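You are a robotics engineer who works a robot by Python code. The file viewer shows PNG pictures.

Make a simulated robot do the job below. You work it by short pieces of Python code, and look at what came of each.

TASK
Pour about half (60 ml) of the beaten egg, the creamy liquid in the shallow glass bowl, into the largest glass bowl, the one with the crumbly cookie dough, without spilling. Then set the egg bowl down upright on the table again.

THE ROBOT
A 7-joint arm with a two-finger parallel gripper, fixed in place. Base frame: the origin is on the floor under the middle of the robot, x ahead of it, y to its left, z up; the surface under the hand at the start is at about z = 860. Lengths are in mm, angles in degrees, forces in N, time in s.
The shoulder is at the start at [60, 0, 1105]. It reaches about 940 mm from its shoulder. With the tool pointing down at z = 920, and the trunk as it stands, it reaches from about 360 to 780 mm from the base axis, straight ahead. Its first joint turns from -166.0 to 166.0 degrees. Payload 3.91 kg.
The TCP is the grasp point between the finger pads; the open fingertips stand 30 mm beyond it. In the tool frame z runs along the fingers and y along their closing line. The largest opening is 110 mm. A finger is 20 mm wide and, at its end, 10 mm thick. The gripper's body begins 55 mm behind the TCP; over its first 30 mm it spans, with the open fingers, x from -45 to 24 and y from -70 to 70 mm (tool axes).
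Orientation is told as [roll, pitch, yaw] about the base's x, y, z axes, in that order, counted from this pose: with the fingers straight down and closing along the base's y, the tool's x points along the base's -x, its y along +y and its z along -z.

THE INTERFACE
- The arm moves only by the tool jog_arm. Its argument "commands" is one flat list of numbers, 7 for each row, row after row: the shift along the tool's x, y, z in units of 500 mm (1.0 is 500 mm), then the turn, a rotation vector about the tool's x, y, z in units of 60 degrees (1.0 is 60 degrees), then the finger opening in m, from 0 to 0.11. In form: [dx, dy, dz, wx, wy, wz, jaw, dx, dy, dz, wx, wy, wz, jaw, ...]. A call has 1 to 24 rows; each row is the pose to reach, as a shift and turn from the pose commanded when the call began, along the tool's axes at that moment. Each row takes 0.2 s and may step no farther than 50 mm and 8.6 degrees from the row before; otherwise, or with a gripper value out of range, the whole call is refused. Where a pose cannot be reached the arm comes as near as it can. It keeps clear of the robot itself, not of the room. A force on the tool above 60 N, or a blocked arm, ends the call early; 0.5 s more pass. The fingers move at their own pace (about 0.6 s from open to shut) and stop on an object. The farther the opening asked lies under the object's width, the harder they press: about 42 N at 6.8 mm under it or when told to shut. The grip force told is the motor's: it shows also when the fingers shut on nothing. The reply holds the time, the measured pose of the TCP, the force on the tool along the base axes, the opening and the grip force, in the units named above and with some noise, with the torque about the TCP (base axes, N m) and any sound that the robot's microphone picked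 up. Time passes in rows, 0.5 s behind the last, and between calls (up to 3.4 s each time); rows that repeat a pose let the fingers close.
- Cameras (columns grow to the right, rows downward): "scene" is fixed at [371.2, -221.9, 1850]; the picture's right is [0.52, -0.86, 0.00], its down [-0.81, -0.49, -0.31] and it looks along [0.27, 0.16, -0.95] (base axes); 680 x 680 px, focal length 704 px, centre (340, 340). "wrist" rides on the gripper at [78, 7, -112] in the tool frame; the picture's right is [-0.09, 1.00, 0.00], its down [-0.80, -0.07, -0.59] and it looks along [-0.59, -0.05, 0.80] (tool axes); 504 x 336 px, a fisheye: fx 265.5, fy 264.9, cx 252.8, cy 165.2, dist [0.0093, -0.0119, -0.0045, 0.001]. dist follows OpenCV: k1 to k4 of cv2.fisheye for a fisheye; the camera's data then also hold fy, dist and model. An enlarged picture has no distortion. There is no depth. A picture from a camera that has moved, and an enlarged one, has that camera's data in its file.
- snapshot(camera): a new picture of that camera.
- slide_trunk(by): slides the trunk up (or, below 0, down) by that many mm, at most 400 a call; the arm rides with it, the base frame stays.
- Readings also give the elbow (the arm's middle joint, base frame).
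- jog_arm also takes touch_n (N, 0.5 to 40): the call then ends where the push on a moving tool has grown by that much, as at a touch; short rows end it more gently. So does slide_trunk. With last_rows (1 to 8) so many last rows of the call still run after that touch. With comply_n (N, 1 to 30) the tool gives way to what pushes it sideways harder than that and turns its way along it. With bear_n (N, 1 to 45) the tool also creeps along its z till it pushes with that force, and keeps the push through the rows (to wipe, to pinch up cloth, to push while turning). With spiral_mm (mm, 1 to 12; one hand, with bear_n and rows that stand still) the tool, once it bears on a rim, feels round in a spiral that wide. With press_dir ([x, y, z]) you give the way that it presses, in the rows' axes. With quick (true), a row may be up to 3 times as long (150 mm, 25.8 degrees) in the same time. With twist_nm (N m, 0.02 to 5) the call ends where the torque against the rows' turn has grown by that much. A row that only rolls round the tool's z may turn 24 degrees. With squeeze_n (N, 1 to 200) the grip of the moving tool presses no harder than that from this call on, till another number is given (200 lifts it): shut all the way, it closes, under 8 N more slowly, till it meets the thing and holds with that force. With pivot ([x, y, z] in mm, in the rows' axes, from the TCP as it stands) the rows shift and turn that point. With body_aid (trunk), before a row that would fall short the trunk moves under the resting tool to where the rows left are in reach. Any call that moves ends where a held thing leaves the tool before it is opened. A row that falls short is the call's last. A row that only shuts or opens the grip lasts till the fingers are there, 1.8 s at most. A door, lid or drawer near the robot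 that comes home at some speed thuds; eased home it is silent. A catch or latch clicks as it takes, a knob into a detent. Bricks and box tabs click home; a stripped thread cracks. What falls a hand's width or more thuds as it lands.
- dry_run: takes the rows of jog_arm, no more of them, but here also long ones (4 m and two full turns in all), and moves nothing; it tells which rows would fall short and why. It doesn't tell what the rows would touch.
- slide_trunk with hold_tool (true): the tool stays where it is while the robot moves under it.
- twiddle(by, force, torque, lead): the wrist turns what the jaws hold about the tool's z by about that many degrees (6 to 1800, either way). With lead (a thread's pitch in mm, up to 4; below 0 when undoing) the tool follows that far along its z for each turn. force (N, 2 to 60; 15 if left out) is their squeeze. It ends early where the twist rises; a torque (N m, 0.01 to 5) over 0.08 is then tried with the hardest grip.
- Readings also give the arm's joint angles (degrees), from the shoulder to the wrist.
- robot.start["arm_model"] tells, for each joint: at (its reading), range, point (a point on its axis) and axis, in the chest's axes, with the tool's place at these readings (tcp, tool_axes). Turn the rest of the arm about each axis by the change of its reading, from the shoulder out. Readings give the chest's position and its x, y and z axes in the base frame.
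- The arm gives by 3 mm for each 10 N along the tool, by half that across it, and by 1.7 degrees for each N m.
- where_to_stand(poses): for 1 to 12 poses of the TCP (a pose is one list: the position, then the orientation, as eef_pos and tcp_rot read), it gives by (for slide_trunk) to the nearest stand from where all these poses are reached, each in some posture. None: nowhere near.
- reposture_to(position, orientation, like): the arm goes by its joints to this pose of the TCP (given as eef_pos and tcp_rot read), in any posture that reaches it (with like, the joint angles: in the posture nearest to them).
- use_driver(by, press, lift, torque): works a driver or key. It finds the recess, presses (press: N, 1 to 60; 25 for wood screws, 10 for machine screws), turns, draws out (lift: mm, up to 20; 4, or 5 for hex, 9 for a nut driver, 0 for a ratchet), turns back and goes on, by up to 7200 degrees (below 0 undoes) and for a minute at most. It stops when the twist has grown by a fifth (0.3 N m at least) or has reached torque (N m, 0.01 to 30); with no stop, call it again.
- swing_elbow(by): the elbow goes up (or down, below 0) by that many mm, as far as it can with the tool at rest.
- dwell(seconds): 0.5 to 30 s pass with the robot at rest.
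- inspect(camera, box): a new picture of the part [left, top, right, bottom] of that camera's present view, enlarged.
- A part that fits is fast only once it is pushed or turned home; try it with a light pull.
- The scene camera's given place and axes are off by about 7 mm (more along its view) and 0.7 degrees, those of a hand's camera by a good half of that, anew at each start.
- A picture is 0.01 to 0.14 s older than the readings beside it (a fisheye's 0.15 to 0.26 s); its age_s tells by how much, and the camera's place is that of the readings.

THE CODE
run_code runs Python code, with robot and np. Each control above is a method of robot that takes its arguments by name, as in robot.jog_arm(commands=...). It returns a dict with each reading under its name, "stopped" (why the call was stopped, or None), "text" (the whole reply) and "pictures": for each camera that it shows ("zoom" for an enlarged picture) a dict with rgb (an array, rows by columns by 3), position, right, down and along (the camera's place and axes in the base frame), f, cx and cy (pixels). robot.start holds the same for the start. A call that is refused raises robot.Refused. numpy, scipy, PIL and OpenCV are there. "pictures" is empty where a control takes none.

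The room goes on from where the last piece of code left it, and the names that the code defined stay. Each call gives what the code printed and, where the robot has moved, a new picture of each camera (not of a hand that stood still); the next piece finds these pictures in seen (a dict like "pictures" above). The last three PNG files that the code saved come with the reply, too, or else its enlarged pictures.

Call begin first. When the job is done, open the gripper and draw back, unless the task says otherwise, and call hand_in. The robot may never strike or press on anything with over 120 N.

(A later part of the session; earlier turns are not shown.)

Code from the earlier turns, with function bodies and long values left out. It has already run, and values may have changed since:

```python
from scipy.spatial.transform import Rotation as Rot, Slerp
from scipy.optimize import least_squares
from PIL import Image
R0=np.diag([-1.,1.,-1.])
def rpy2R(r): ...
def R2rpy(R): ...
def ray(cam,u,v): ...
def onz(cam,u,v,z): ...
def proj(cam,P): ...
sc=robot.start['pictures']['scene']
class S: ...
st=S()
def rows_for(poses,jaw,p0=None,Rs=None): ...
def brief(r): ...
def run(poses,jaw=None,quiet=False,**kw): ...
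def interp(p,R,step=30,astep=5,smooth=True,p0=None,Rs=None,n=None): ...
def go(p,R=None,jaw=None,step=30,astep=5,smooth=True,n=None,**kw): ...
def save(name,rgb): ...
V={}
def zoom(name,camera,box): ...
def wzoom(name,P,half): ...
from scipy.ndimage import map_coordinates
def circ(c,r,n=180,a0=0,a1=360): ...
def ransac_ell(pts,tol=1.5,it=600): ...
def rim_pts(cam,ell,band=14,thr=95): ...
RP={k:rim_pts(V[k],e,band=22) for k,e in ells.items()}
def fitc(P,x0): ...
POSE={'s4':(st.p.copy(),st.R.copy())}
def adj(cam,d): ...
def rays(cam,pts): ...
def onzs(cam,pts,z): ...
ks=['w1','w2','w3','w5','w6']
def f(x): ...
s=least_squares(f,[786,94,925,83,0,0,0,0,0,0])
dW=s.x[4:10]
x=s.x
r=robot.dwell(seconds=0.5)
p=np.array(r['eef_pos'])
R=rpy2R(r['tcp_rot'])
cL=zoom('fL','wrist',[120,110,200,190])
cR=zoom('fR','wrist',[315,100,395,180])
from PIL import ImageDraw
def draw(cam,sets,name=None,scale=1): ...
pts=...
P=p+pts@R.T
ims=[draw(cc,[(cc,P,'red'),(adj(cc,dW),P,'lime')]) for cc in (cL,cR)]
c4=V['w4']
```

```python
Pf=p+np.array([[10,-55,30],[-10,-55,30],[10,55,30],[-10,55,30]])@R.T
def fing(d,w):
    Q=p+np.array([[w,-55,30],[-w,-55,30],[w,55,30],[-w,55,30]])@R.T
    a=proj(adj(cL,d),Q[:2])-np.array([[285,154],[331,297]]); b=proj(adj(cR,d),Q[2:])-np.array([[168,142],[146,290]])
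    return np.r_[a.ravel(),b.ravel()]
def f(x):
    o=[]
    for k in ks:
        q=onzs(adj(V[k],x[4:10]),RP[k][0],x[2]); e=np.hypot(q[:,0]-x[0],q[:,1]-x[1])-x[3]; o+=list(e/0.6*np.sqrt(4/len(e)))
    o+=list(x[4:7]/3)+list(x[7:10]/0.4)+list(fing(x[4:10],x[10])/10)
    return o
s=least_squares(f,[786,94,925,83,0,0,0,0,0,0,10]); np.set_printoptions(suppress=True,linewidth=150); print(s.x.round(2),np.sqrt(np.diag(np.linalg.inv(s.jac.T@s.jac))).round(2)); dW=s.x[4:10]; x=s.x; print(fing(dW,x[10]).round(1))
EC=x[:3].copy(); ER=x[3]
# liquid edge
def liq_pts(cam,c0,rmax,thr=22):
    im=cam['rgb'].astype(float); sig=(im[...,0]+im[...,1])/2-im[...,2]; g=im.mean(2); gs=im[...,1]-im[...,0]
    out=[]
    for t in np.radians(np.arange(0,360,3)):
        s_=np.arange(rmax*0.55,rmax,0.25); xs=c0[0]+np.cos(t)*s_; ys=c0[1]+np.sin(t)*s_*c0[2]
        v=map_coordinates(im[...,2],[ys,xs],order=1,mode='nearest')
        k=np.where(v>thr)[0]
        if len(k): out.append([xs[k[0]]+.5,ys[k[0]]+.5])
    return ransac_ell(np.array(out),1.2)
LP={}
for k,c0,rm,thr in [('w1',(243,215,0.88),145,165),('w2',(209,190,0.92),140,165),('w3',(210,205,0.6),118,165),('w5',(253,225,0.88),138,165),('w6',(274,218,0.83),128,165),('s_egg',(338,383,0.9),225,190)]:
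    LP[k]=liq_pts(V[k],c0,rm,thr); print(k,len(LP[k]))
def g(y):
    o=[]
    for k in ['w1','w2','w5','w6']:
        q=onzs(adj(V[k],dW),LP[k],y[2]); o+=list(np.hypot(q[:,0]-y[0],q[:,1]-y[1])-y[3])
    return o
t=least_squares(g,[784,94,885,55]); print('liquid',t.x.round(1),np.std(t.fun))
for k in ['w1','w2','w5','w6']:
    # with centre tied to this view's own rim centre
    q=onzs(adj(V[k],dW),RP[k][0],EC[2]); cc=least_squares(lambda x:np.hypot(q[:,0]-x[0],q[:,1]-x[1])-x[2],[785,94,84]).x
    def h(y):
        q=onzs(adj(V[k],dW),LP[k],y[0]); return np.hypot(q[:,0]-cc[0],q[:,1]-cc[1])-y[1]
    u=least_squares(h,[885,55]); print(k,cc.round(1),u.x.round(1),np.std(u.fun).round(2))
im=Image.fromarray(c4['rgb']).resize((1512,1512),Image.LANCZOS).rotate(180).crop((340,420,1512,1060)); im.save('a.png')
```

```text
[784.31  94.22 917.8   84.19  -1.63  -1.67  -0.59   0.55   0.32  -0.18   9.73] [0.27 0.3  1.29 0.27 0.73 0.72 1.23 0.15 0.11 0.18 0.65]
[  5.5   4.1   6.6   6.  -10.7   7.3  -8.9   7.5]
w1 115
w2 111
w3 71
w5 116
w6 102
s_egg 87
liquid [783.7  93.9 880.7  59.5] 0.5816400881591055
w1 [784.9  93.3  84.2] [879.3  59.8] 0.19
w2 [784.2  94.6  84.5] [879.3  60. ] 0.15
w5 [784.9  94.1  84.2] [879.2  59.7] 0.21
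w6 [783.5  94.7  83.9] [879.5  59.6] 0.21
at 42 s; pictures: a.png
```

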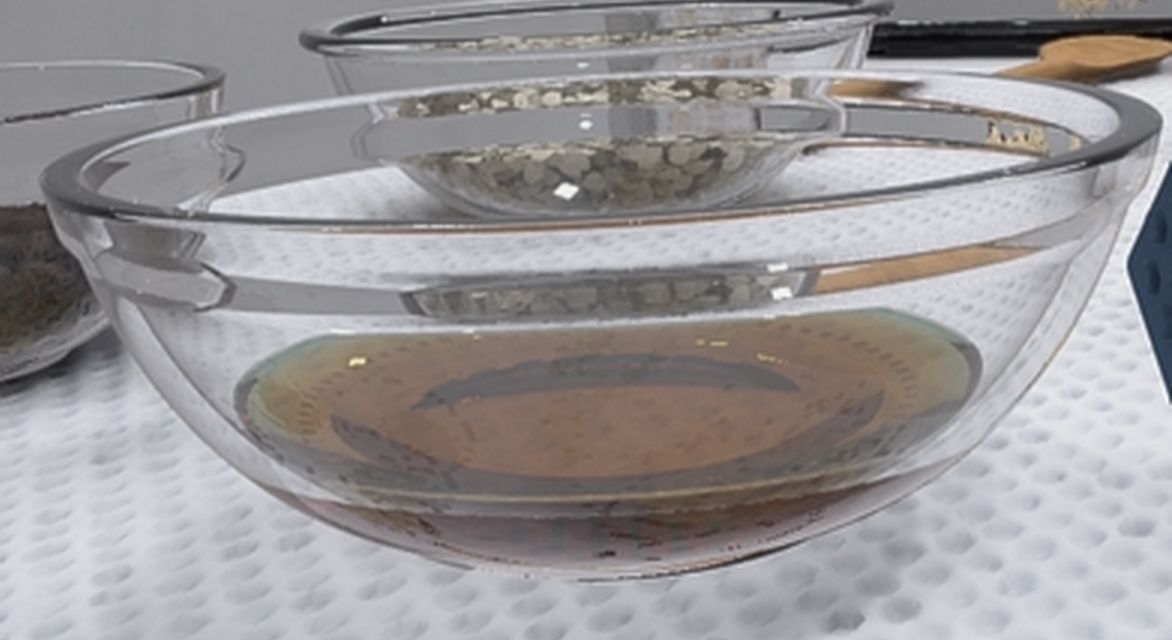

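```python
sil=np.array([(42,185),(50,215),(62,245),(85,278),(110,330),(140,380),(190,440),(250,485),(330,530),(430,562),(520,577),(620,580),(720,568),(810,538),(900,495),(980,440),(1050,370),(1100,295),(1125,240),(1145,195),(1158,150),(1162,120)],float)
uv=(1512-(sil+[340,420]))/3
ca=adj(c4,dW); D=rays(ca,uv); o=ca['position']
zs=np.arange(856,920,2.)
for nm,idx in (('L',range(0,11)),('R',range(11,22))):
    rr=[]
    for z in zs:
        q=o+D[list(idx)]*((z-o[2])/D[list(idx),2])[:,None]; rr.append(np.hypot(q[:,0]-EC[0],q[:,1]-EC[1]).min())
    print(nm,[(int(z),round(a,1)) for z,a in zip(zs,np.array(rr).tolist())])
# closest approach to axis for side rays
for d,s_ in zip(D,sil):
    t=-((o[:2]-EC[:2])@d[:2])/(d[:2]@d[:2]); q=o+d*t; print(s_,round(np.hypot(*(q[:2]-EC[:2])),1),round(q[2],1))
def tri(obs):
    A=np.zeros((3,3));b=np.zeros(3)
    for cm,u,v in obs:
        d=ray(cm,u,v);M=np.eye(3)-np.outer(d,d);A+=M;b+=M@cm['position']
    X=np.linalg.solve(A,b); return X,[np.round(proj(cm,X)[0]-[u,v],1) for cm,u,v in obs]
print(tri([(adj(V['w4'],dW),9,68),(adj(V['w6'],dW),493,287)]))
```

```text
L [(856, 32.3), (858, 37.3), (860, 41.5), (862, 45.8), (864, 49.1), (866, 52.2), (868, 55.7), (870, 57.3), (872, 59.3), (874, 62.0), (876, 64.4), (878, 65.5), (880, 67.4), (882, 70.0), (884, 70.9), (886, 71.0), (888, 72.0), (890, 73.9), (892, 74.9), (894, 74.7), (896, 75.7), (898, 77.8), (900, 78.1), (902, 77.6), (904, 78.5), (906, 80.8), (908, 80.7), (910, 82.2), (912, 81.9), (914, 82.9), (916, 82.7), (918, 83.3)]
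R [(856, 32.9), (858, 38.3), (860, 42.3), (862, 46.0), (864, 50.2), (866, 52.6), (868, 55.5), (870, 59.0), (872, 61.0), (874, 62.8), (876, 65.2), (878, 68.2), (880, 70.0), (882, 70.5), (884, 71.8), (886, 73.9), (888, 76.7), (890, 77.5), (892, 77.2), (894, 77.9), (896, 79.6), (898, 81.4), (900, 80.7), (902, 81.3), (904, 83.2), (906, 83.6), (908, 83.8), (910, 85.5), (912, 85.8), (914, 85.4), (916, 86.8), (918, 85.9)]
[ 42. 185.] 82.6 916.5
[ 50. 215.] 81.9 911.9
[ 62. 245.] 80.5 907.2
[ 85. 278.] 77.6 901.7
[110. 330.] 74.6 893.2
[140. 380.] 70.8 884.8
[190. 440.] 64.0 874.2
[250. 485.] 55.4 865.6
[330. 530.] 43.4 856.4
[430. 562.] 27.8 849.2
[520. 577.] 13.4 845.3
[620. 580.] 2.7 843.9
[720. 568.] 18.8 845.7
[810. 538.] 33.2 850.9
[900. 495.] 47.3 858.6
[980. 440.] 59.6 868.1
[1050.  370.] 69.9 879.8
[1100.  295.] 77.2 891.7
[1125.  240.] 80.7 900.1
[1145.  195.] 83.5 906.8
[1158.  150.] 85.3 913.4
[1162.  120.] 85.8 917.8
(array([678.14838049, 181.89233731, 857.86013365]), [array([2.2, 0.6]), array([ 1. , -0.4])])
at 42 s; pictures: none, as the robot has not moved
```

```python
go([640,-30,1160],[0,0,40],step=35,astep=7)
go([480,-120,1190],[0,0,0],step=35,astep=7); r=robot.dwell(seconds=1.0); V['s7_full']=robot.snapshot(camera='scene')['pictures']['scene']; POSE['s7']=(np.array(r['eef_pos']),rpy2R(r['tcp_rot']))
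c=wzoom('w7',[530,-175,960],125); save('a.png',c['rgb'])
go([560,-40,1080],[0,-20,-90],step=35,astep=7); r=robot.dwell(seconds=1.0); V['s8_full']=robot.snapshot(camera='scene')['pictures']['scene']; POSE['s8']=(np.array(r['eef_pos']),rpy2R(r['tcp_rot']))
c=wzoom('w8',[530,-175,960],140); save('b.png',c['rgb'])
```

```text
t 44.6 pos [640.1, -30.0, 1160.6] rot [0.0, -0.3, 39.8] F [0.4, -0.1, -0.8] T [-0.02, 0.0, 0.0] w 109.9 gf 0.0 stop None
t 46.9 pos [478.5, -121.1, 1190.6] rot [0.0, -0.1, -0.2] F [0.4, 0.0, 0.8] T [0.01, 0.0, 0.0] w 109.9 gf 0.1 stop None
t 52.5 pos [559.7, -38.4, 1079.7] rot [-0.1, -20.3, -90.1] F [-0.8, 0.1, -0.3] T [0.03, 0.0, 0.01] w 109.9 gf 0.0 stop None
at 53 s; pictures: scene, wrist, a.png, b.png
```

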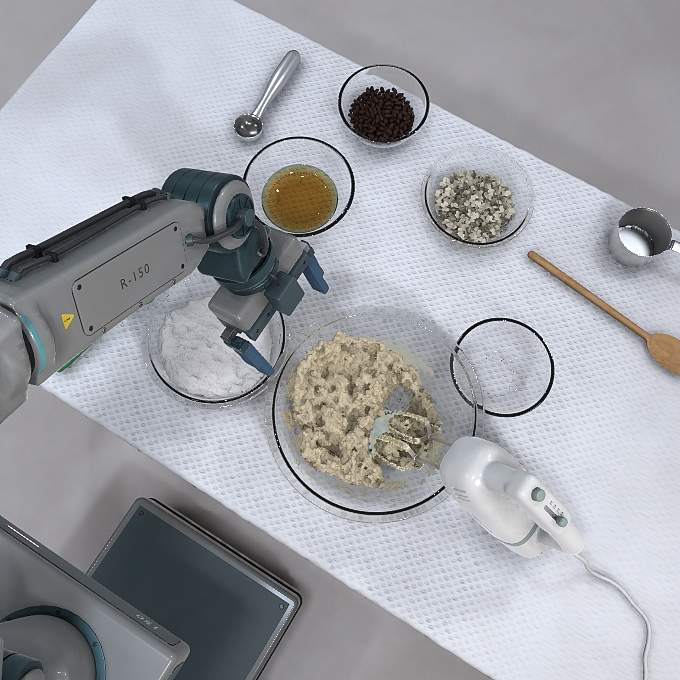

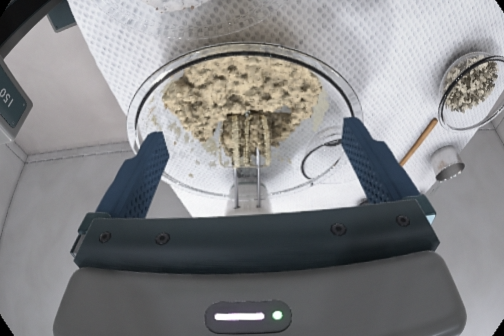

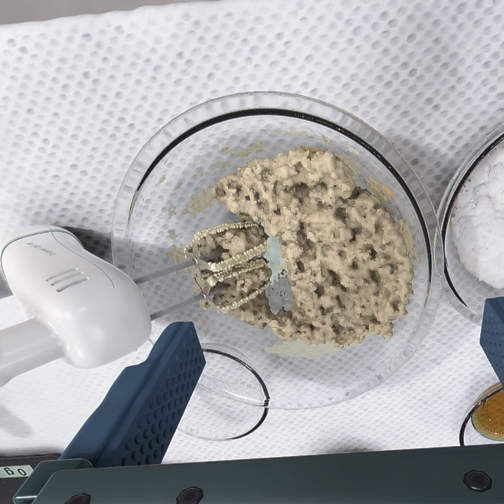

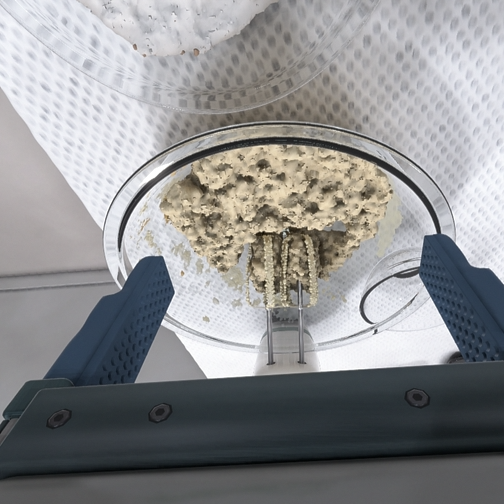

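```python
d7=np.array([(277,91),(200,106),(140,160),(111,240),(350,108),(415,165),(442,250),(428,320),(380,380),(300,410)],float)
d8=np.array([(275,121),(200,133),(130,178),(103,235),(350,131),(420,168),(455,225),(180,334),(240,350),(380,335)],float)
def h(y):
    o=[]
    for k,P in (('w7',d7),('w8',d8)):
        q=onzs(adj(V[k],dW),P,y[2]); o+=list(np.hypot(q[:,0]-y[0],q[:,1]-y[1])-y[3])
    return o
t=least_squares(h,[530,-175,970,135],loss='soft_l1'); print('dough',t.x.round(1),t.fun.round(1)); DC=t.x[:3].copy(); DR=t.x[3]
ds=np.array([(335,43),(200,69),(100,152),(28,330),(60,478),(180,600),(340,646),(450,622),(636,360),(610,230),(520,110)],float)
def fs(d):
    o=[]
    q=onzs(adj(V['s_egg'],d),RP['s_egg'][0],EC[2]); e=np.hypot(q[:,0]-EC[0],q[:,1]-EC[1])-ER; o+=list(e/0.6*np.sqrt(4/len(e)))
    q=onzs(adj(V['s_dough'],d),ds,DC[2]); e=np.hypot(q[:,0]-DC[0],q[:,1]-DC[1])-DR; o+=list(e/1.5*np.sqrt(4/len(e)))
    o+=list((proj(adj(sc,d),[678.1,181.9,857.9])[0]-[217,261])/1.5)
    return o+list(d[:3]/7)+list(d[3:]/0.7)
t=least_squares(fs,np.zeros(6)); dS=t.x; print(dS.round(2),np.round(t.fun[-19:],1))
SC=adj(sc,dS)
fl=np.array([(340,43),(170,88),(50,240),(24,370),(90,530),(330,633),(520,570),(641,320),(590,165),(470,68)],float)
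for z in (930,945,960):
    q=onzs(adj(V['s_flour'],dS),fl,z); u=least_squares(lambda x:np.hypot(q[:,0]-x[0],q[:,1]-x[1])-x[2],[500,40,100]); 
    q2=onzs(adj(V['w8'],dW),[(215,113),(100,80),(330,65)],z)
    print('flour',z,u.x.round(1),np.hypot(q2[:,0]-u.x[0],q2[:,1]-u.x[1]).round(1))
print('beater hub',tri([(adj(V['s_dough'],dS),487,408),(adj(V['w7'],dW),207,294),(adj(V['w8'],dW),299,284)]))
print('beater tip',tri([(adj(V['s_dough'],dS),375,368),(adj(V['w7'],dW),268,268),(adj(V['w8'],dW),297,232)]))
draw(V['w8'],[(adj(V['w8'],dW),circ(DC,DR,90),'red')],'a.png',2)
draw(V['s_dough'],[(adj(V['s_dough'],dS),circ(DC,DR,90),'red'),(adj(V['s_dough'],dS),np.array([[DC[0],DC[1]+k,910] for k in range(0,81,20)]),'blue')],'b.png')
```

```text
dough [ 542.6 -176.7  962.4  142.1] [-0.3 -1.6 -3.7  0.3  2.   2.  -1.7 -4.7 -3.9  0.8  0.5  1.  -0.1  0.6  0.1 -0.4  0.2  0.9 -1.4  5.3]
[14.95  8.1  -4.86 -0.98 -0.74  0.73] [ -0.4   0.6  -0.1   0.7   0.7  -0.3  -0.4  -1.2  -2.2  -2.4  -1.6   0.2 -18.3   2.1   1.2  -0.7  -1.4  -1.1   1. ]
flour 930 [526.9  68.6 103.5] [113.4 114.7 108.7]
flour 945 [524.3  63.6 101.8] [100.1  99.7  99.9]
flour 960 [521.8  58.6 100.1] [86.9 84.7 91.7]
beater hub (array([ 557.31949982, -255.50679238,  913.96626118]), [array([ 6.1, -1.8]), array([ 4.5, -7. ]), array([3., 4.])])
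beater tip (array([ 553.5657735 , -198.70612559,  883.49311524]), [array([ 7.6, -2.7]), array([ 2.6, -0.6]), array([-2.8,  0.4])])
at 53 s; pictures: a.png, b.png
```

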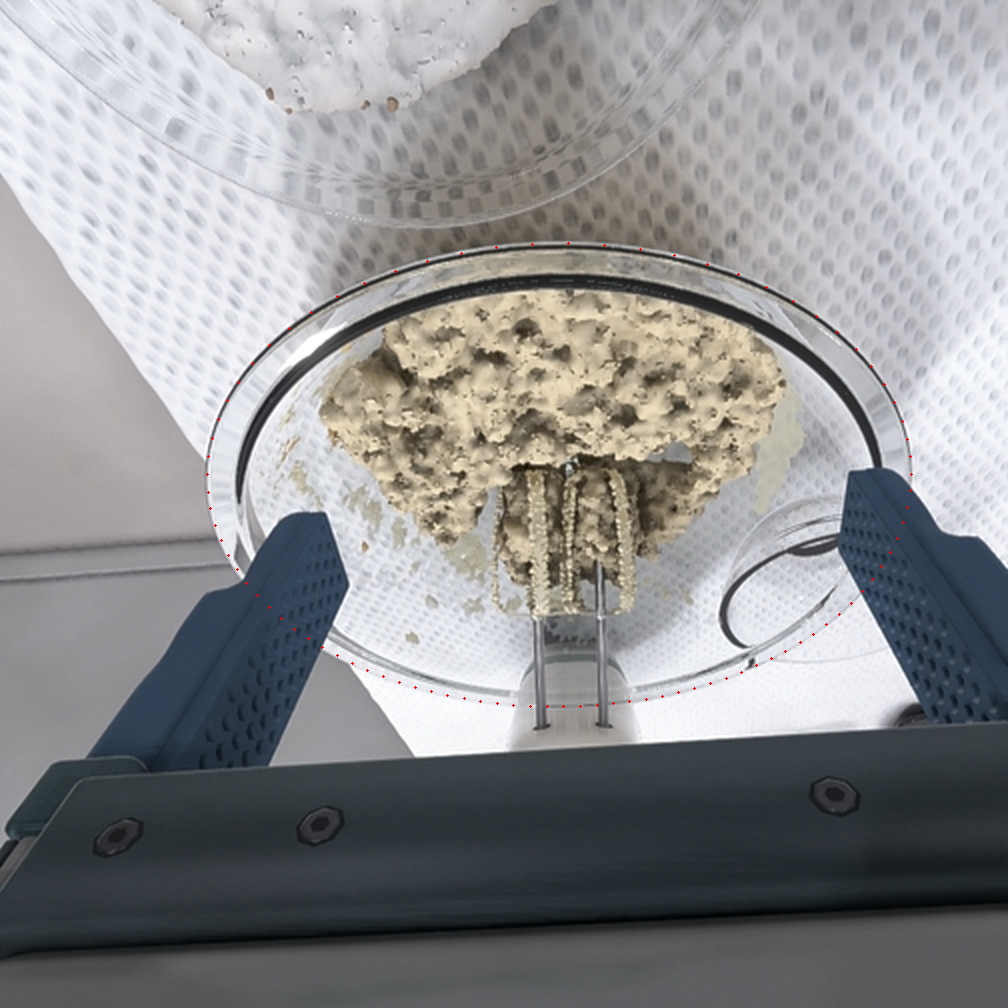

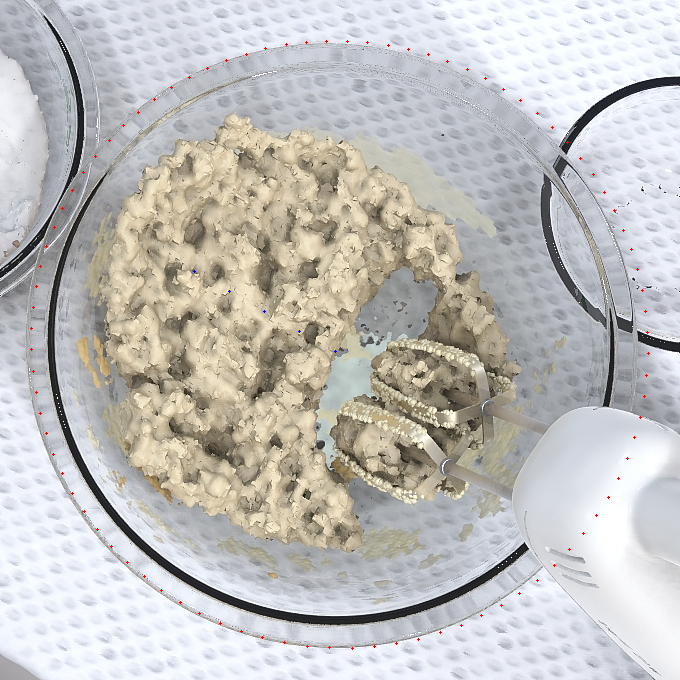

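```python
def fs(d):
    o=[]
    q=onzs(adj(V['s_egg'],d),RP['s_egg'][0],EC[2]); e=np.hypot(q[:,0]-EC[0],q[:,1]-EC[1])-ER; o+=list(e/0.6*np.sqrt(4/len(e)))
    q=onzs(adj(V['s_dough'],d),ds,DC[2]); e=np.hypot(q[:,0]-DC[0],q[:,1]-DC[1])-DR; o+=list(e/1.5*np.sqrt(4/len(e)))
    return o+list(d[:3]/7)+list(d[3:]/0.7)
t=least_squares(fs,np.zeros(6)); dS=t.x; SC=adj(sc,dS); print(dS.round(2),proj(SC,[678.1,181.9,857.9]))
def h(y):
    q=onzs(adj(V['s_egg'],dS),LP['s_egg'],y[0]); return np.hypot(q[:,0]-EC[0],q[:,1]-EC[1])-y[1]
u=least_squares(h,[880,60]); print('scene liquid',u.x,np.std(u.fun))
from scipy.interpolate import PchipInterpolator as PI
# inner profile: z below rim, r
pz=np.array([-55.5,-52,-48,-43,-38.5,-30,-20,-10,0]); pr=np.array([30,39.5,47.5,54.5,59.8,67.5,73.2,77,79.6])
rin=PI(pz,pr); ZZ=np.linspace(pz[0],0,400); RR=rin(ZZ); dz=ZZ[1]-ZZ[0]
def vol(th,hh):
    # liquid where y*sin+z*cos<hh  (bowl frame)
    th=np.radians(max(th,1e-3)); y0=np.clip((hh-ZZ*np.cos(th))/np.sin(th)/RR,-1,1)
    return float(np.sum(RR**2*(np.arcsin(y0)+y0*np.sqrt(1-y0**2)+np.pi/2))*dz/1000)
def cap(th): return vol(th,-79.6*np.sin(np.radians(th)))
print('V0',vol(0,-38.5)); print([(t_,round(cap(t_))) for t_ in range(26,56,2)])
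print([(z,round(float(rin(z)),1),round(vol(0,z))) for z in np.arange(-50,-38,1.0).tolist()])
def Rx(a): return Rot.from_euler('x',a,degrees=True).as_matrix()
def Rz(a): return Rot.from_euler('z',a,degrees=True).as_matrix()
gp=np.array([0,81.5,-3.0]); gR=Rx(-21)@R0; LIP=np.array([0,-82.,0])
def tool_from_c(c,yaw,th=0): Rb=Rz(yaw)@Rx(th); return np.array(c)+Rb@gp, Rb@gR
def tool_from_lip(l,yaw,th): Rb=Rz(yaw)@Rx(th); return np.array(l)+Rb@(gp-LIP), Rb@gR
go([560,-30,1130],[0,0,-20],jaw=0.03,step=30,astep=7)
p_,R_=tool_from_lip([560,-150,995],-15,43); print(p_,R2rpy(R_))
r=go(p_,R_); print(r['text'])
```

```text
[ 0.39  4.97 -9.35 -1.18  0.24 -0.26] [[216.3350178  230.88477078]]
scene liquid [879.87785836  59.59504787] 0.10184311466160581
V0 125.77563927495095
[(26, 195), (28, 168), (30, 145), (32, 124), (34, 106), (36, 90), (38, 76), (40, 64), (42, 53), (44, 44), (46, 35), (48, 28), (50, 22), (52, 17), (54, 13)]
[(-50.0, 43.8, 25), (-49.0, 45.8, 31), (-48.0, 47.5, 37), (-47.0, 49.1, 46), (-46.0, 50.5, 53), (-45.0, 51.9, 61), (-44.0, 53.2, 70), (-43.0, 54.5, 79), (-42.0, 55.8, 89), (-41.0, 57.0, 99), (-40.0, 58.2, 109), (-39.0, 59.3, 120)]
t 57.3 pos [561.6, -30.0, 1129.6] rot [-0.2, 0.3, -19.9] F [0.0, 0.9, 0.2] T [-0.02, 0.0, -0.01] w 29.9 gf 0.1 stop None
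[ 591.4781741   -32.52185494 1104.31267077] [ 22.   0. -15.]
t 59.4 pos [591.4, -34.7, 1104.3] rot [22.2, 0.1, -15.0] F [0.3, -0.1, -0.1] T [0.02, 0.01, 0.01] w 29.9 gf 0.1 stop None
t: 59.4
eef_pos: [591.4, -34.7, 1104.3]
tcp_rot: [22.2, 0.1, -15.0]
wrist_force: [0.3, -0.1, -0.1]
torque: [0.02, 0.01, 0.01]
grip_width: 29.9
gripper_force: 0.1
joint angles: [19.6, 26.0, 10.3, 93.2, 20.3, 60.9, -5.2]
elbow: [252.4, -62.5, 1429.5]
joints allow a turn about the tool's z of: [190.0, -230.0]
trunk travel left (down, up): [-550.0, 60.0]
chest position: [-0.2, -0.2, 1104.4]
chest axes: [[1.0, 0.0, 0.0], [0.0, 1.0, 0.0002], [0.0, -0.0002, 1.0]]
at 59 s; pictures: scene, wrist
```

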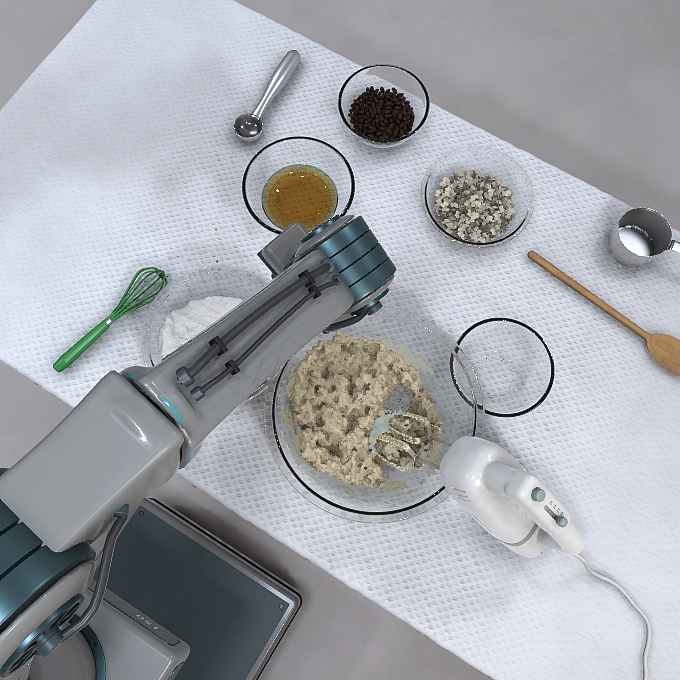

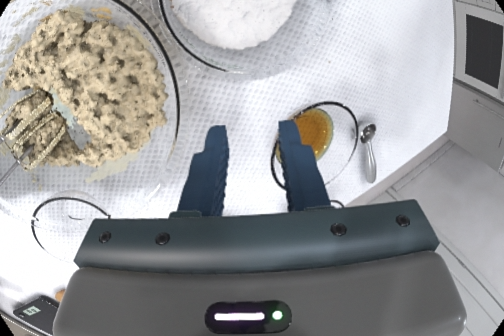

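```python
GY=35
pg,Rg=tool_from_c(EC,GY); print(pg,R2rpy(Rg))
pre=pg-Rg[:,2]*60
print(robot.dry_run(commands=rows_for([(pre+[0,0,80],Rg),(pre,Rg),(pg,Rg),(pg+[0,0,130],Rg)],0.036))['text'])
go([660,90,1110],[0,0,15],jaw=0.036,step=35,astep=6)
go(pre+[0,0,50],Rg,step=30,astep=6)
go(pre,Rg,step=15)
r=robot.dwell(seconds=8); print(r['text']); F0=np.array(r['mean force'])
c=zoom('pg','wrist',[100,20,400,320]); 
draw(c,[(adj(c,dW),circ(EC,ER,120),'red'),(adj(c,dW),np.array([pg]),'lime')],'a.png',2)
```

```text
[737.55869041 160.97883657 914.80429922] [-21.   0.  35.]
every row is in reach
t 61.7 pos [662.0, 89.5, 1109.6] rot [-0.2, 0.1, 14.7] F [-0.3, -0.5, -0.5] T [0.0, 0.0, 0.01] w 36.0 gf 0.1 stop None
t 63.7 pos [726.0, 180.6, 1020.1] rot [-21.1, 0.0, 35.2] F [0.6, -0.7, -0.6] T [-0.01, 0.02, 0.0] w 36.0 gf 0.1 stop None
t 65.1 pos [726.4, 179.2, 969.8] rot [-21.1, 0.0, 35.2] F [0.1, 0.0, 0.2] T [0.01, 0.02, 0.0] w 36.0 gf 0.1 stop None
t: 73.1
eef_pos: [726.2, 179.1, 970.1]
tcp_rot: [-21.1, 0.0, 35.2]
wrist_force: [0.0, 0.1, -0.5]
mean force: [0.0, -0.11, -0.07]
torque: [-0.01, 0.01, 0.0]
grip_width: 36.0
gripper_force: 0.1
joint angles: [-19.7, 56.6, 2.6, 59.7, -26.0, 61.1, -1.9]
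elbow: [378.3, 114.5, 1281.6]
trunk travel left (down, up): [-550.0, 60.0]
chest position: [-0.1, 0.2, 1104.4]
chest axes: [[1.0, 0.0, -0.0001], [0.0, 1.0, -0.0002], [0.0001, 0.0002, 1.0]]
at 73 s; pictures: scene, wrist, a.png
```

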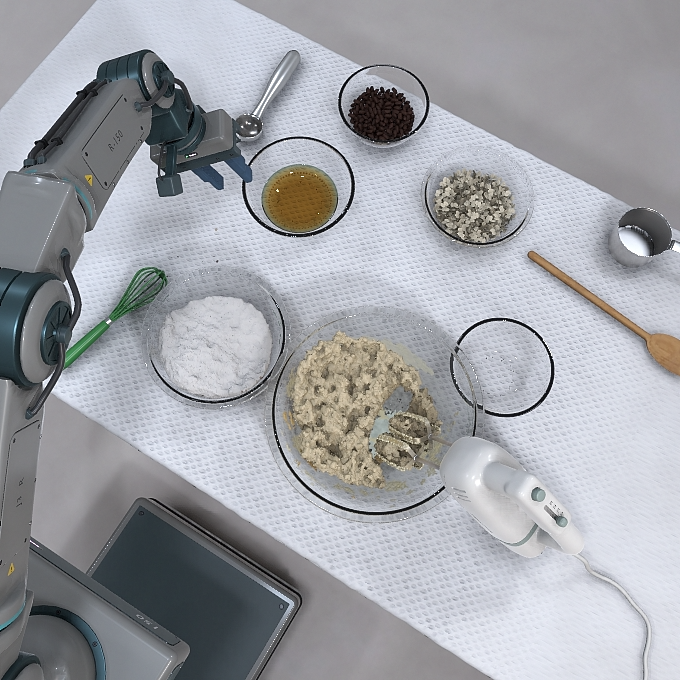

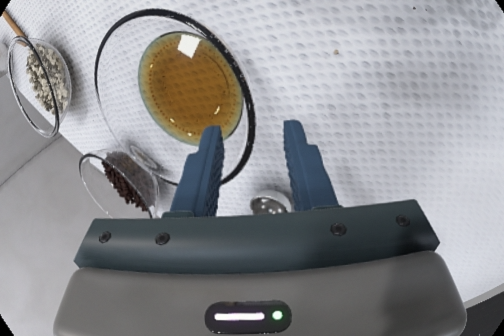

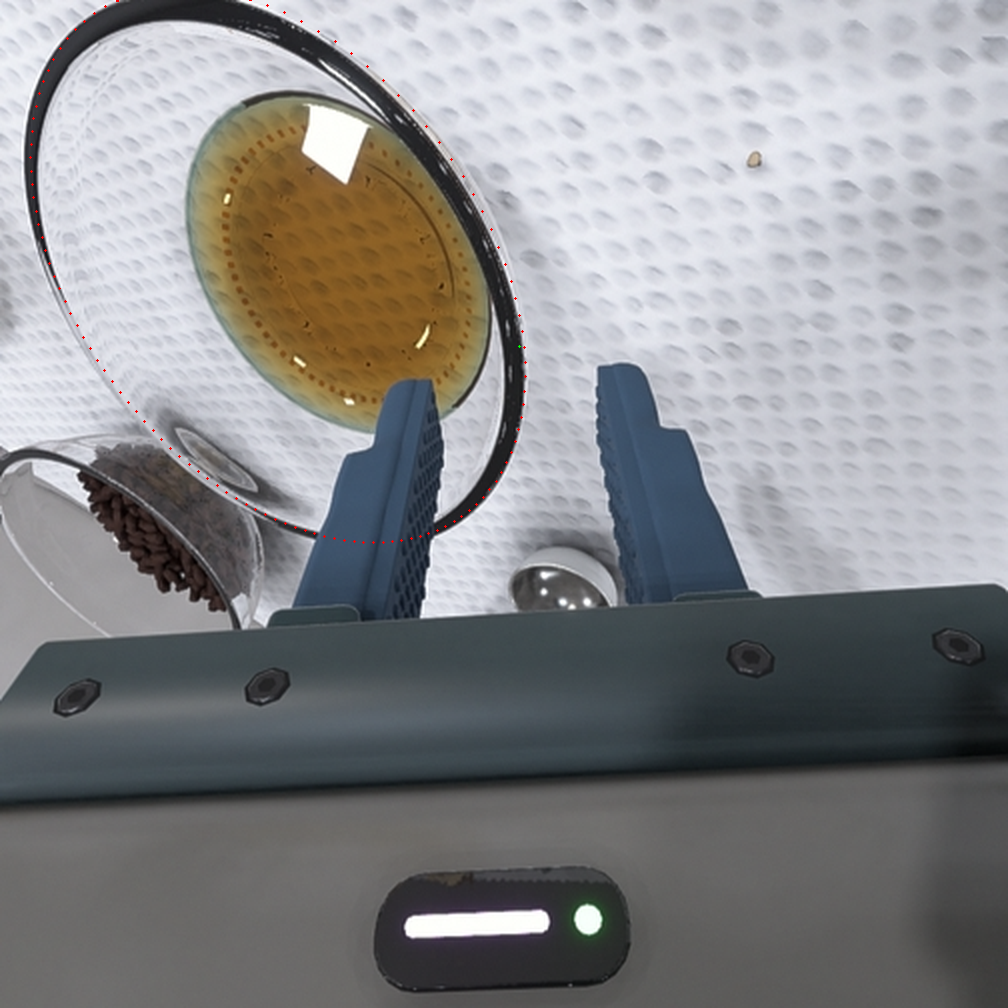

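```python
r=go(pg,Rg,step=6,smooth=False,touch_n=4)
r=robot.dwell(seconds=1); brief(r)
c=zoom('g0','wrist',[150,70,330,250]); 
draw(c,[(adj(c,dW),circ(EC,ER,180),'red'),(adj(c,dW),np.array([pg]),'lime')],'a.png',2)
V['g0_full']=robot.snapshot(camera='wrist')['pictures']['wrist']
c=zoom('g0_z','wrist',[30,0,290,260]); save('b.png',c['rgb'])
```

```text
t 76.0 pos [738.3, 159.5, 914.8] rot [-21.1, 0.0, 35.2] F [0.0, -0.1, -0.5] T [-0.02, -0.01, -0.01] w 36.0 gf 0.0 stop None
t 77.0 pos [738.1, 159.9, 914.8] rot [-21.1, 0.0, 35.2] F [0.2, 0.0, 0.7] T [0.02, -0.01, 0.0] w 36.0 gf 0.1 stop None
at 77 s; pictures: scene, wrist, a.png, b.png
```

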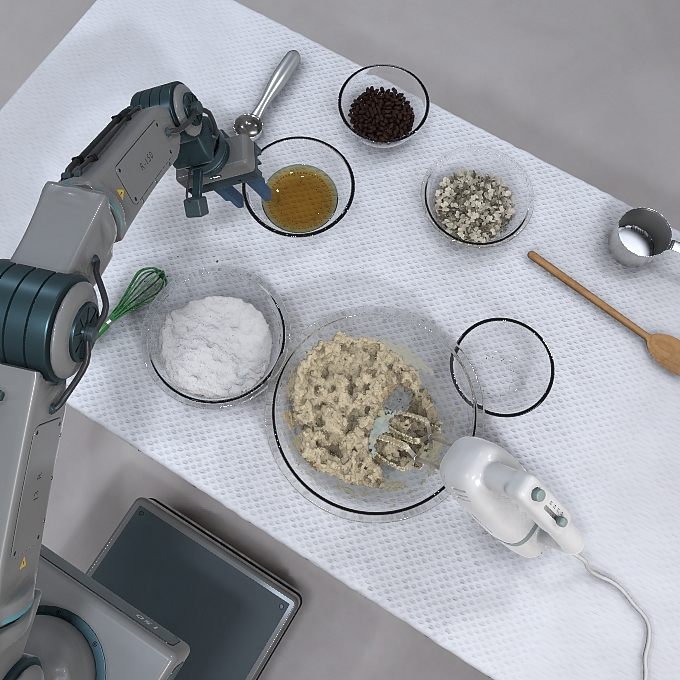

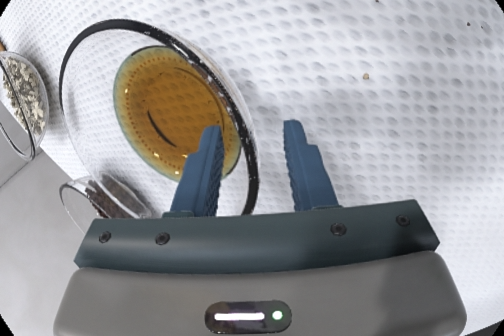

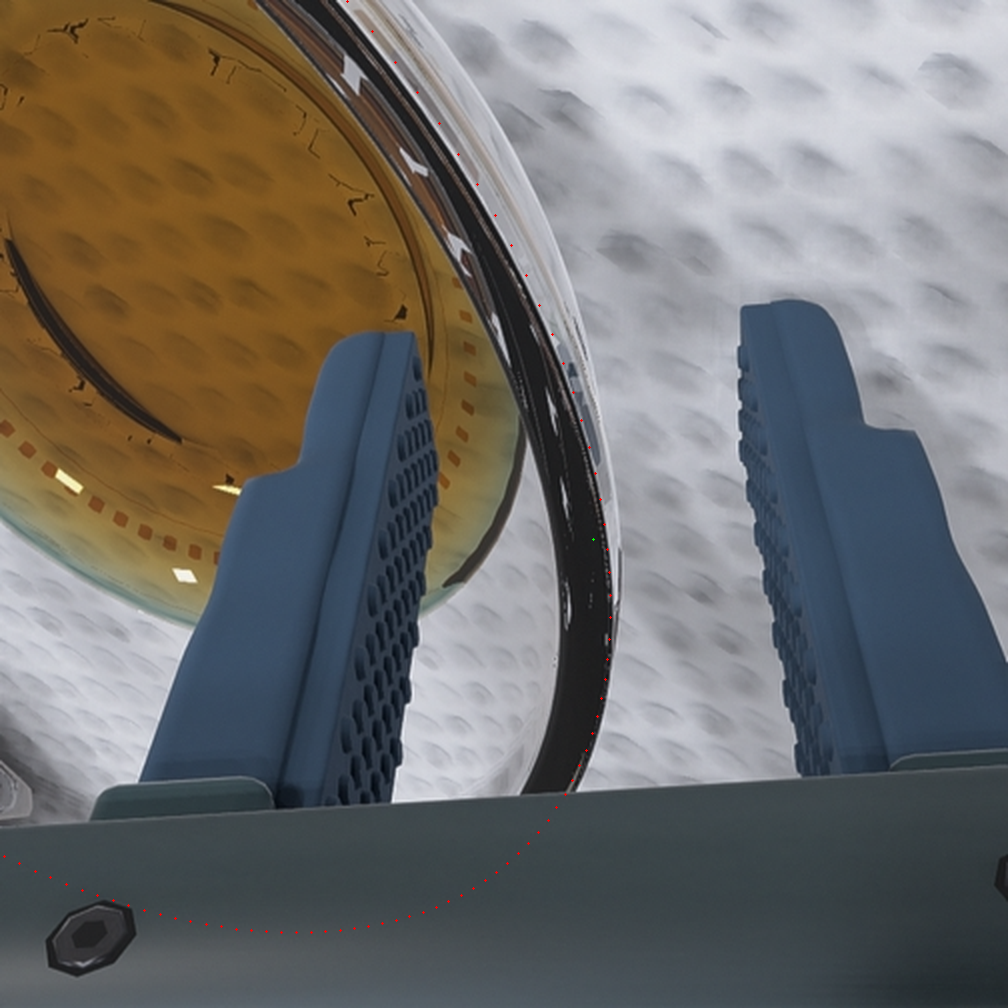

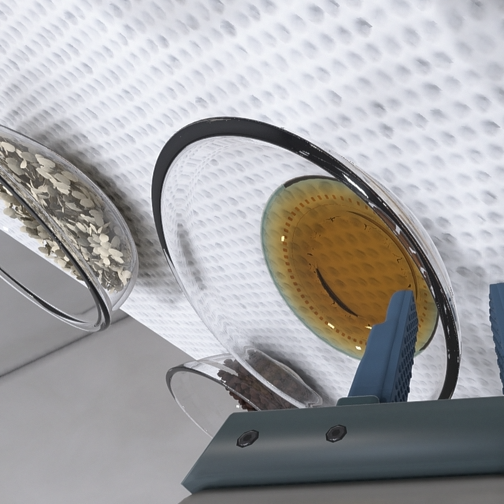

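```python
r=robot.dwell(seconds=15); F0=np.array(r['mean force']); print(F0)
jw=[0.030,0.024,0.018,0.014,0.010,0.006,0.002,0.0,0.0,0.0,0.0]
r=run([(st.p,st.R)]*len(jw),jw); print(r['text'])
r=robot.dwell(seconds=2); print(r['text'])
c=zoom('g1_z','wrist',[30,0,290,260]); save('b.png',c['rgb'])
```

```text
[ 0.02 -0.02  0.02]
t 95.2 pos [738.3, 159.2, 915.6] rot [-21.9, 0.1, 35.0] F [1.6, -1.4, 2.6] T [-0.47, -0.25, -0.01] w 5.9 gf 35.5 stop None
t: 95.2
eef_pos: [738.3, 159.2, 915.6]
tcp_rot: [-21.9, 0.1, 35.0]
wrist_force: [1.6, -1.4, 2.6]
mean force: [0.25, -0.84, 1.32]
torque: [-0.47, -0.25, -0.01]
grip_width: 5.9
gripper_force: 35.5
joint angles: [-18.8, 61.7, 1.3, 58.9, -27.0, 56.3, -1.2]
elbow: [392.0, 115.8, 1250.0]
joints allow a turn about the tool's z of: [200.0, -180.0]
trunk travel left (down, up): [-550.0, 60.0]
chest position: [-0.3, 0.0, 1104.4]
chest axes: [[1.0, -0.0001, 0.0001], [0.0001, 1.0, 0.0], [-0.0001, 0.0, 1.0]]
t: 97.2
eef_pos: [738.2, 159.3, 915.6]
tcp_rot: [-21.9, 0.1, 35.0]
wrist_force: [0.9, -0.9, 3.3]
mean force: [0.6, -1.25, 2.71]
torque: [-0.45, -0.27, -0.03]
grip_width: 5.9
gripper_force: 35.7
joint angles: [-18.8, 61.7, 1.3, 59.0, -27.0, 56.3, -1.2]
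elbow: [392.0, 115.8, 1250.0]
trunk travel left (down, up): [-550.0, 60.0]
chest position: [-0.3, 0.0, 1104.4]
chest axes: [[1.0, 0.0, 0.0001], [0.0, 1.0, 0.0], [-0.0001, 0.0, 1.0]]
at 97 s; pictures: scene, wrist, b.png
```

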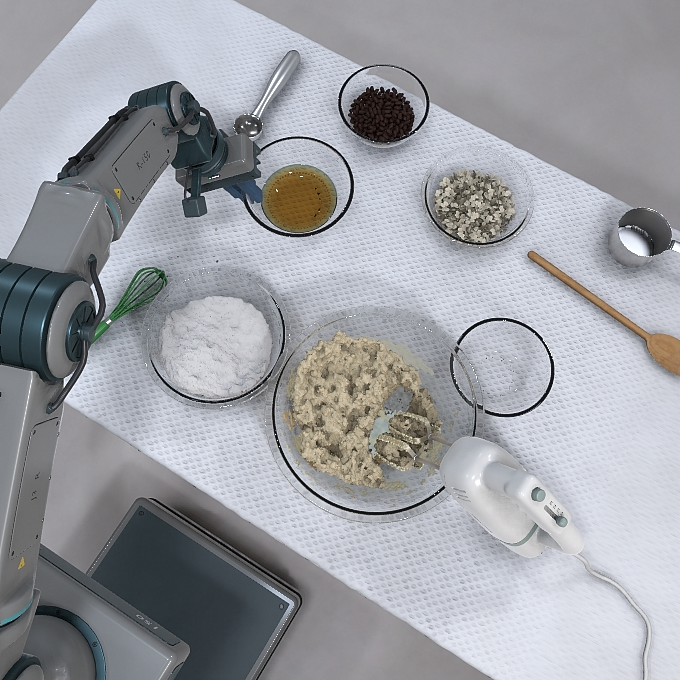

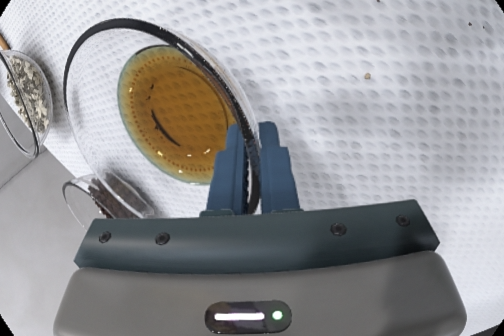

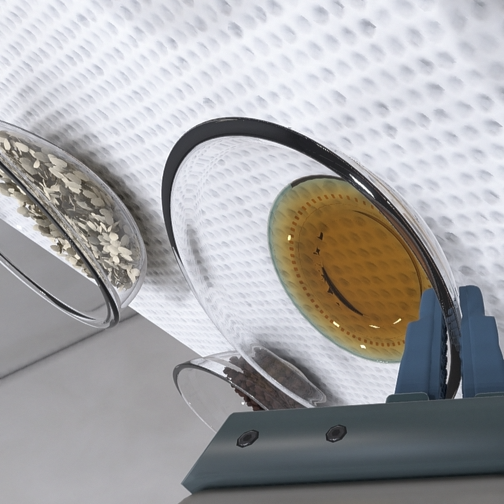

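```python
r=go(st.p+[0,0,25],st.R,n=12)
r=robot.dwell(seconds=3); print(r['text'])
c=zoom('g2_z','wrist',[30,0,290,260]); save('b.png',c['rgb'])
c=zoom('g2_s','scene',[225,115,365,255]); save('a.png',c['rgb'])
```

```text
t 100.8 pos [738.5, 162.2, 939.3] rot [-20.1, 0.1, 34.9] F [0.1, -0.5, -0.2] T [0.31, 0.24, -0.01] w 5.9 gf 42.1 stop None
t: 104.0
eef_pos: [738.1, 162.3, 939.5]
tcp_rot: [-20.1, 0.1, 34.9]
wrist_force: [0.3, 0.6, 0.6]
mean force: [0.26, -0.01, 0.15]
torque: [0.3, 0.24, 0.03]
grip_width: 5.9
gripper_force: 42.3
joint angles: [-17.7, 59.9, 2.6, 58.1, -25.5, 58.9, -3.4]
elbow: [392.6, 112.9, 1262.8]
trunk travel left (down, up): [-550.0, 60.0]
chest position: [0.3, 0.2, 1104.4]
chest axes: [[1.0, 0.0, -0.0005], [0.0, 1.0, -0.0002], [0.0005, 0.0002, 1.0]]
at 104 s; pictures: scene, wrist, b.png, a.png
```

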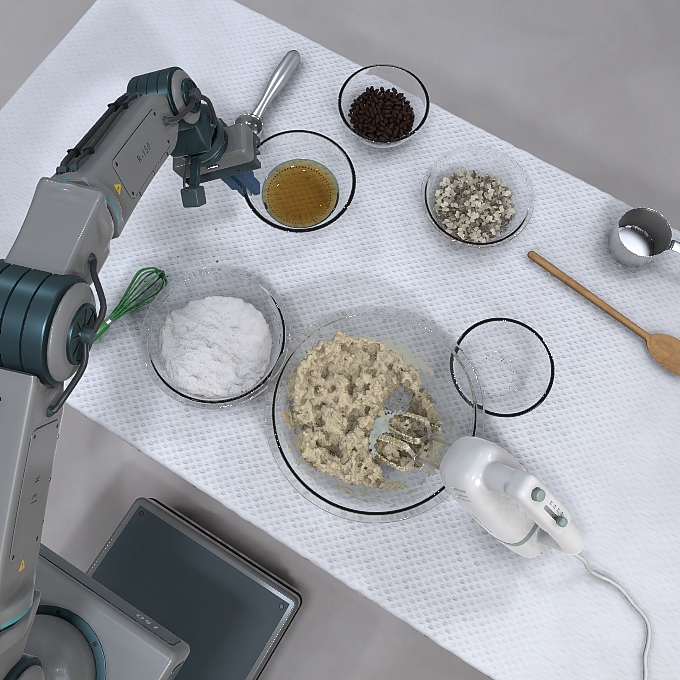

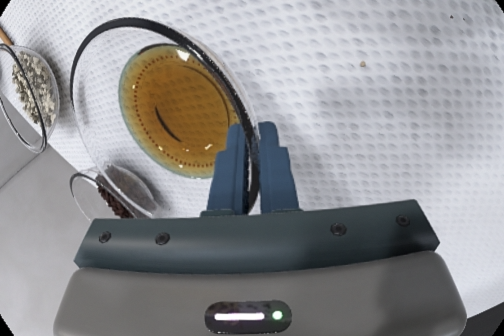

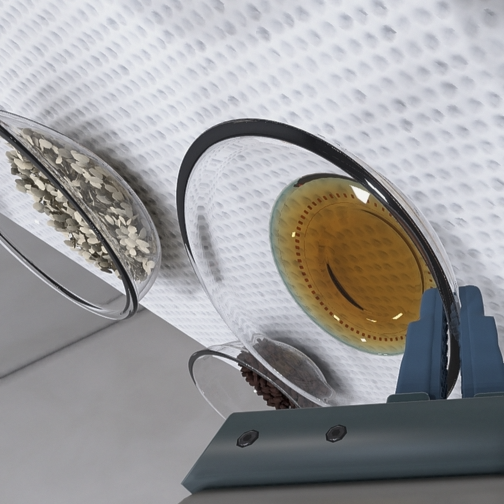

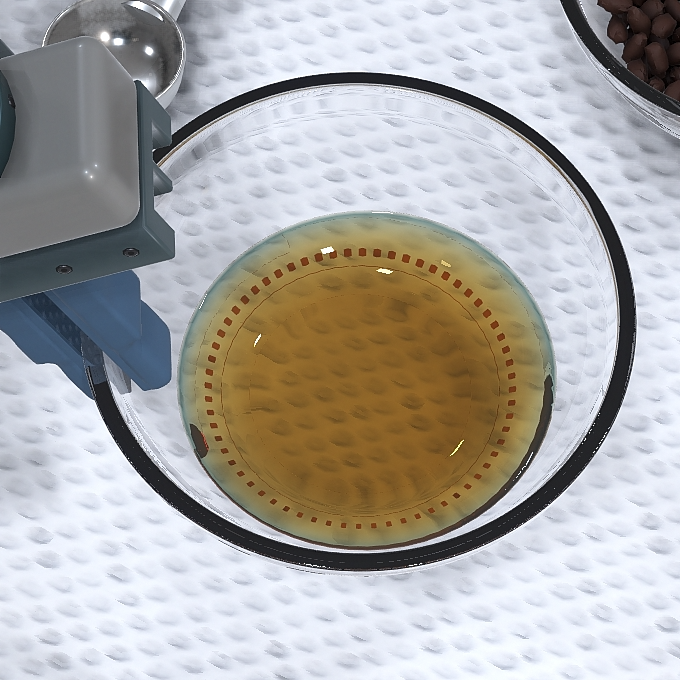

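```python
def dark_ring(cam,P,band=14,thr=85):
    g=cam['rgb'].astype(float).mean(2); sat=np.ptp(cam['rgb'].astype(float),axis=2)
    uv=proj(cam,P); cen=uv.mean(0); out=[]
    n=len(uv)
    for i in range(n):
        tg=uv[(i+1)%n]-uv[i-1]; nr=np.array([tg[1],-tg[0]]); nr/=np.linalg.norm(nr)
        if nr@(uv[i]-cen)<0: nr=-nr
        s_=np.arange(-band,band,0.25); xs=uv[i,0]+nr[0]*s_-.5; ys=uv[i,1]+nr[1]*s_-.5
        if xs.min()<0 or ys.min()<0 or xs.max()>g.shape[1]-1 or ys.max()>g.shape[0]-1: continue
        v=map_coordinates(g,[ys,xs],order=1); sa=map_coordinates(sat,[ys,xs],order=1); k=np.where((v<thr)&(sa<18))[0]
        if len(k)>3 and k[-1]<len(s_)-6 and v[k[-1]:].max()>140: out.append([xs[k[-1]]+.5,ys[k[-1]]+.5])
    return np.array(out)
def ring3(c,Rb,r=ER,n=180):
    return np.array(c)+circ([0,0,0],r,n)@Rb.T
def plane_r(cam,pts,c,nrm):
    d=rays(cam,pts);p=np.array(cam['position']); q=p+d*(((c-p)@nrm)/(d@nrm))[:,None]; return np.linalg.norm(q-c,axis=1)
def fit_bowl(cams,c0,Rb0,band=22):
    c=np.array(c0,float);Rb=Rb0
    for it,b in enumerate((band,10,7)):
        P=[dark_ring(cm,ring3(c,Rb),b) for cm in cams]
        def f(x):
            Rn=Rb@Rot.from_rotvec([x[3],x[4],0],degrees=True).as_matrix()
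            return np.concatenate([plane_r(cm,pp,x[:3],Rn[:,2])-ER for cm,pp in zip(cams,P)])
        s=least_squares(f,np.r_[c,0,0],loss='cauchy',f_scale=0.7); c=s.x[:3]; Rb=Rb@Rot.from_rotvec([s.x[3],s.x[4],0],degrees=True).as_matrix()
    return c,Rb,[len(p) for p in P],np.median(np.abs(s.fun))
def tilt(Rb,yaw): 
    n=Rz(-yaw)@Rb[:,2]; return round(float(np.degrees(np.arctan2(-n[1],n[2]))),2),round(float(np.degrees(np.arcsin(n[0]))),2)
for nm,cams,c0 in (('g0',[adj(V['g0_z'],dW)],EC),('g1',[adj(V['g1_z'],dW)],EC),('g2',[adj(V['g2_z'],dW)],EC+[0,0,17]),('g2s',[adj(V['g2_s'],dS)],EC+[0,0,17]),('g2 both',[adj(V['g2_z'],dW),adj(V['g2_s'],dS)],EC+[0,0,17])):
    c,Rb,n,e=fit_bowl(cams,c0,Rz(GY)); print(nm,c.round(1),tilt(Rb,GY),n,e)
for i in range(2):
    r=robot.dwell(seconds=6); print(r['mean force'],r['torque'])
```

```text
g0 [784.3  94.8 919.1] (-0.14, 0.5) [91] 0.027810993351351954
g1 [783.1  95.4 919.7] (-0.2, 0.31) [81] 0.010087070279340082
g2 [777.9 106.7 954. ] (6.36, -5.73) [80] 0.33605292812879384
g2s [786.7  94.2 930.8] (2.15, -0.95) [149] 0.07226758433864688
g2 both [786.2  93.7 932.5] (2.37, -0.5) [82, 148] 0.22763653756967273
[-0.08, 0.0, 0.07] [0.3, 0.21, 0.02]
[0.05, 0.17, -0.1] [0.3, 0.22, 0.01]
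at 116 s; pictures: scene, wrist
```

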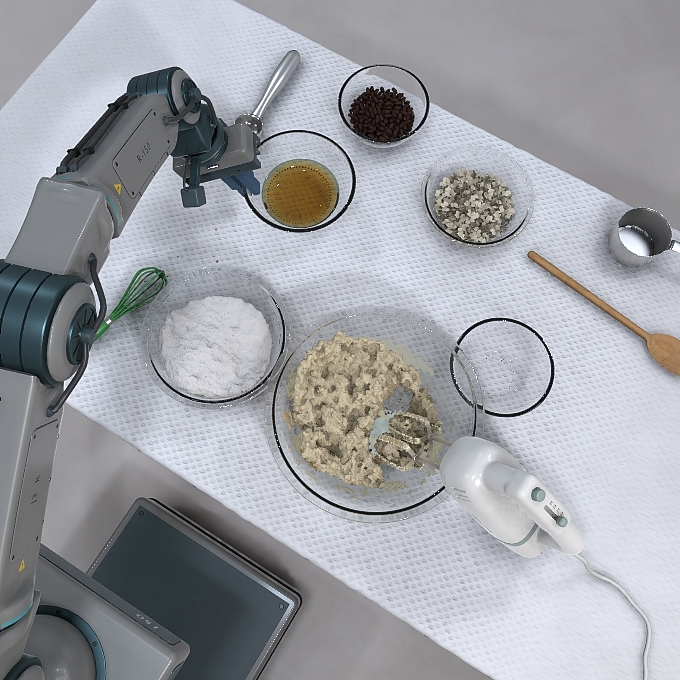

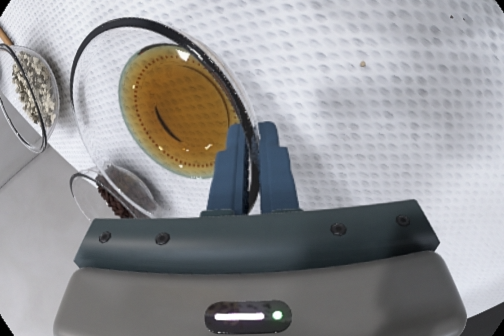

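```python
r=go(st.p+[0,0,75],Rz(GY)@Rx(-24.5)@R0,n=16)
r=robot.dwell(seconds=5); print(r['text'])
c=zoom('g3_z','wrist',[30,0,290,260]); 
u,v=proj(SC,EC+[0,0,100])[0]
c=zoom('g3_s','scene',[u-75,v-75,u+75,v+75]); 
for nm,cams in (('w',[adj(V['g3_z'],dW)]),('s',[adj(V['g3_s'],dS)]),('both',[adj(V['g3_z'],dW),adj(V['g3_s'],dS)])):
    c,Rb,n,e=fit_bowl(cams,EC+[0,0,99],Rz(GY)); print(nm,c.round(1),tilt(Rb,GY),n,e)
draw(V['g3_z'],[(adj(V['g3_z'],dW),ring3(c,Rb),'red')],'a.png',2); draw(V['g3_s'],[(adj(V['g3_s'],dS),ring3(c,Rb),'red')],'b.png')
```

```text
t 120.3 pos [739.0, 160.3, 1015.8] rot [-24.3, 0.2, 35.0] F [0.2, -0.5, -4.4] T [0.3, 0.23, -0.01] w 5.9 gf 41.5 stop None
t: 125.3
eef_pos: [738.8, 160.3, 1015.8]
tcp_rot: [-24.3, 0.2, 35.0]
wrist_force: [-0.8, 0.5, -4.3]
mean force: [0.15, -0.06, -4.45]
torque: [0.29, 0.25, -0.02]
grip_width: 5.9
gripper_force: 42.2
joint angles: [-19.7, 54.6, 0.9, 56.7, -26.9, 64.9, -4.0]
elbow: [373.2, 114.6, 1295.2]
trunk travel left (down, up): [-550.0, 60.0]
chest position: [1.1, 0.1, 1104.1]
chest axes: [[1.0, 0.0, -0.0005], [0.0, 1.0, -0.0002], [0.0005, 0.0002, 1.0]]
w [ 787.8   94.8 1013.9] (-2.3, 0.32) [73] 0.09184413424786442
s [ 787.    93.8 1013.1] (-1.97, -0.86) [142] 0.017799913595411
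both [ 786.7   93.5 1014. ] (-1.83, -0.57) [72, 141] 0.23448727577151374
at 125 s; pictures: scene, wrist, a.png, b.png
```

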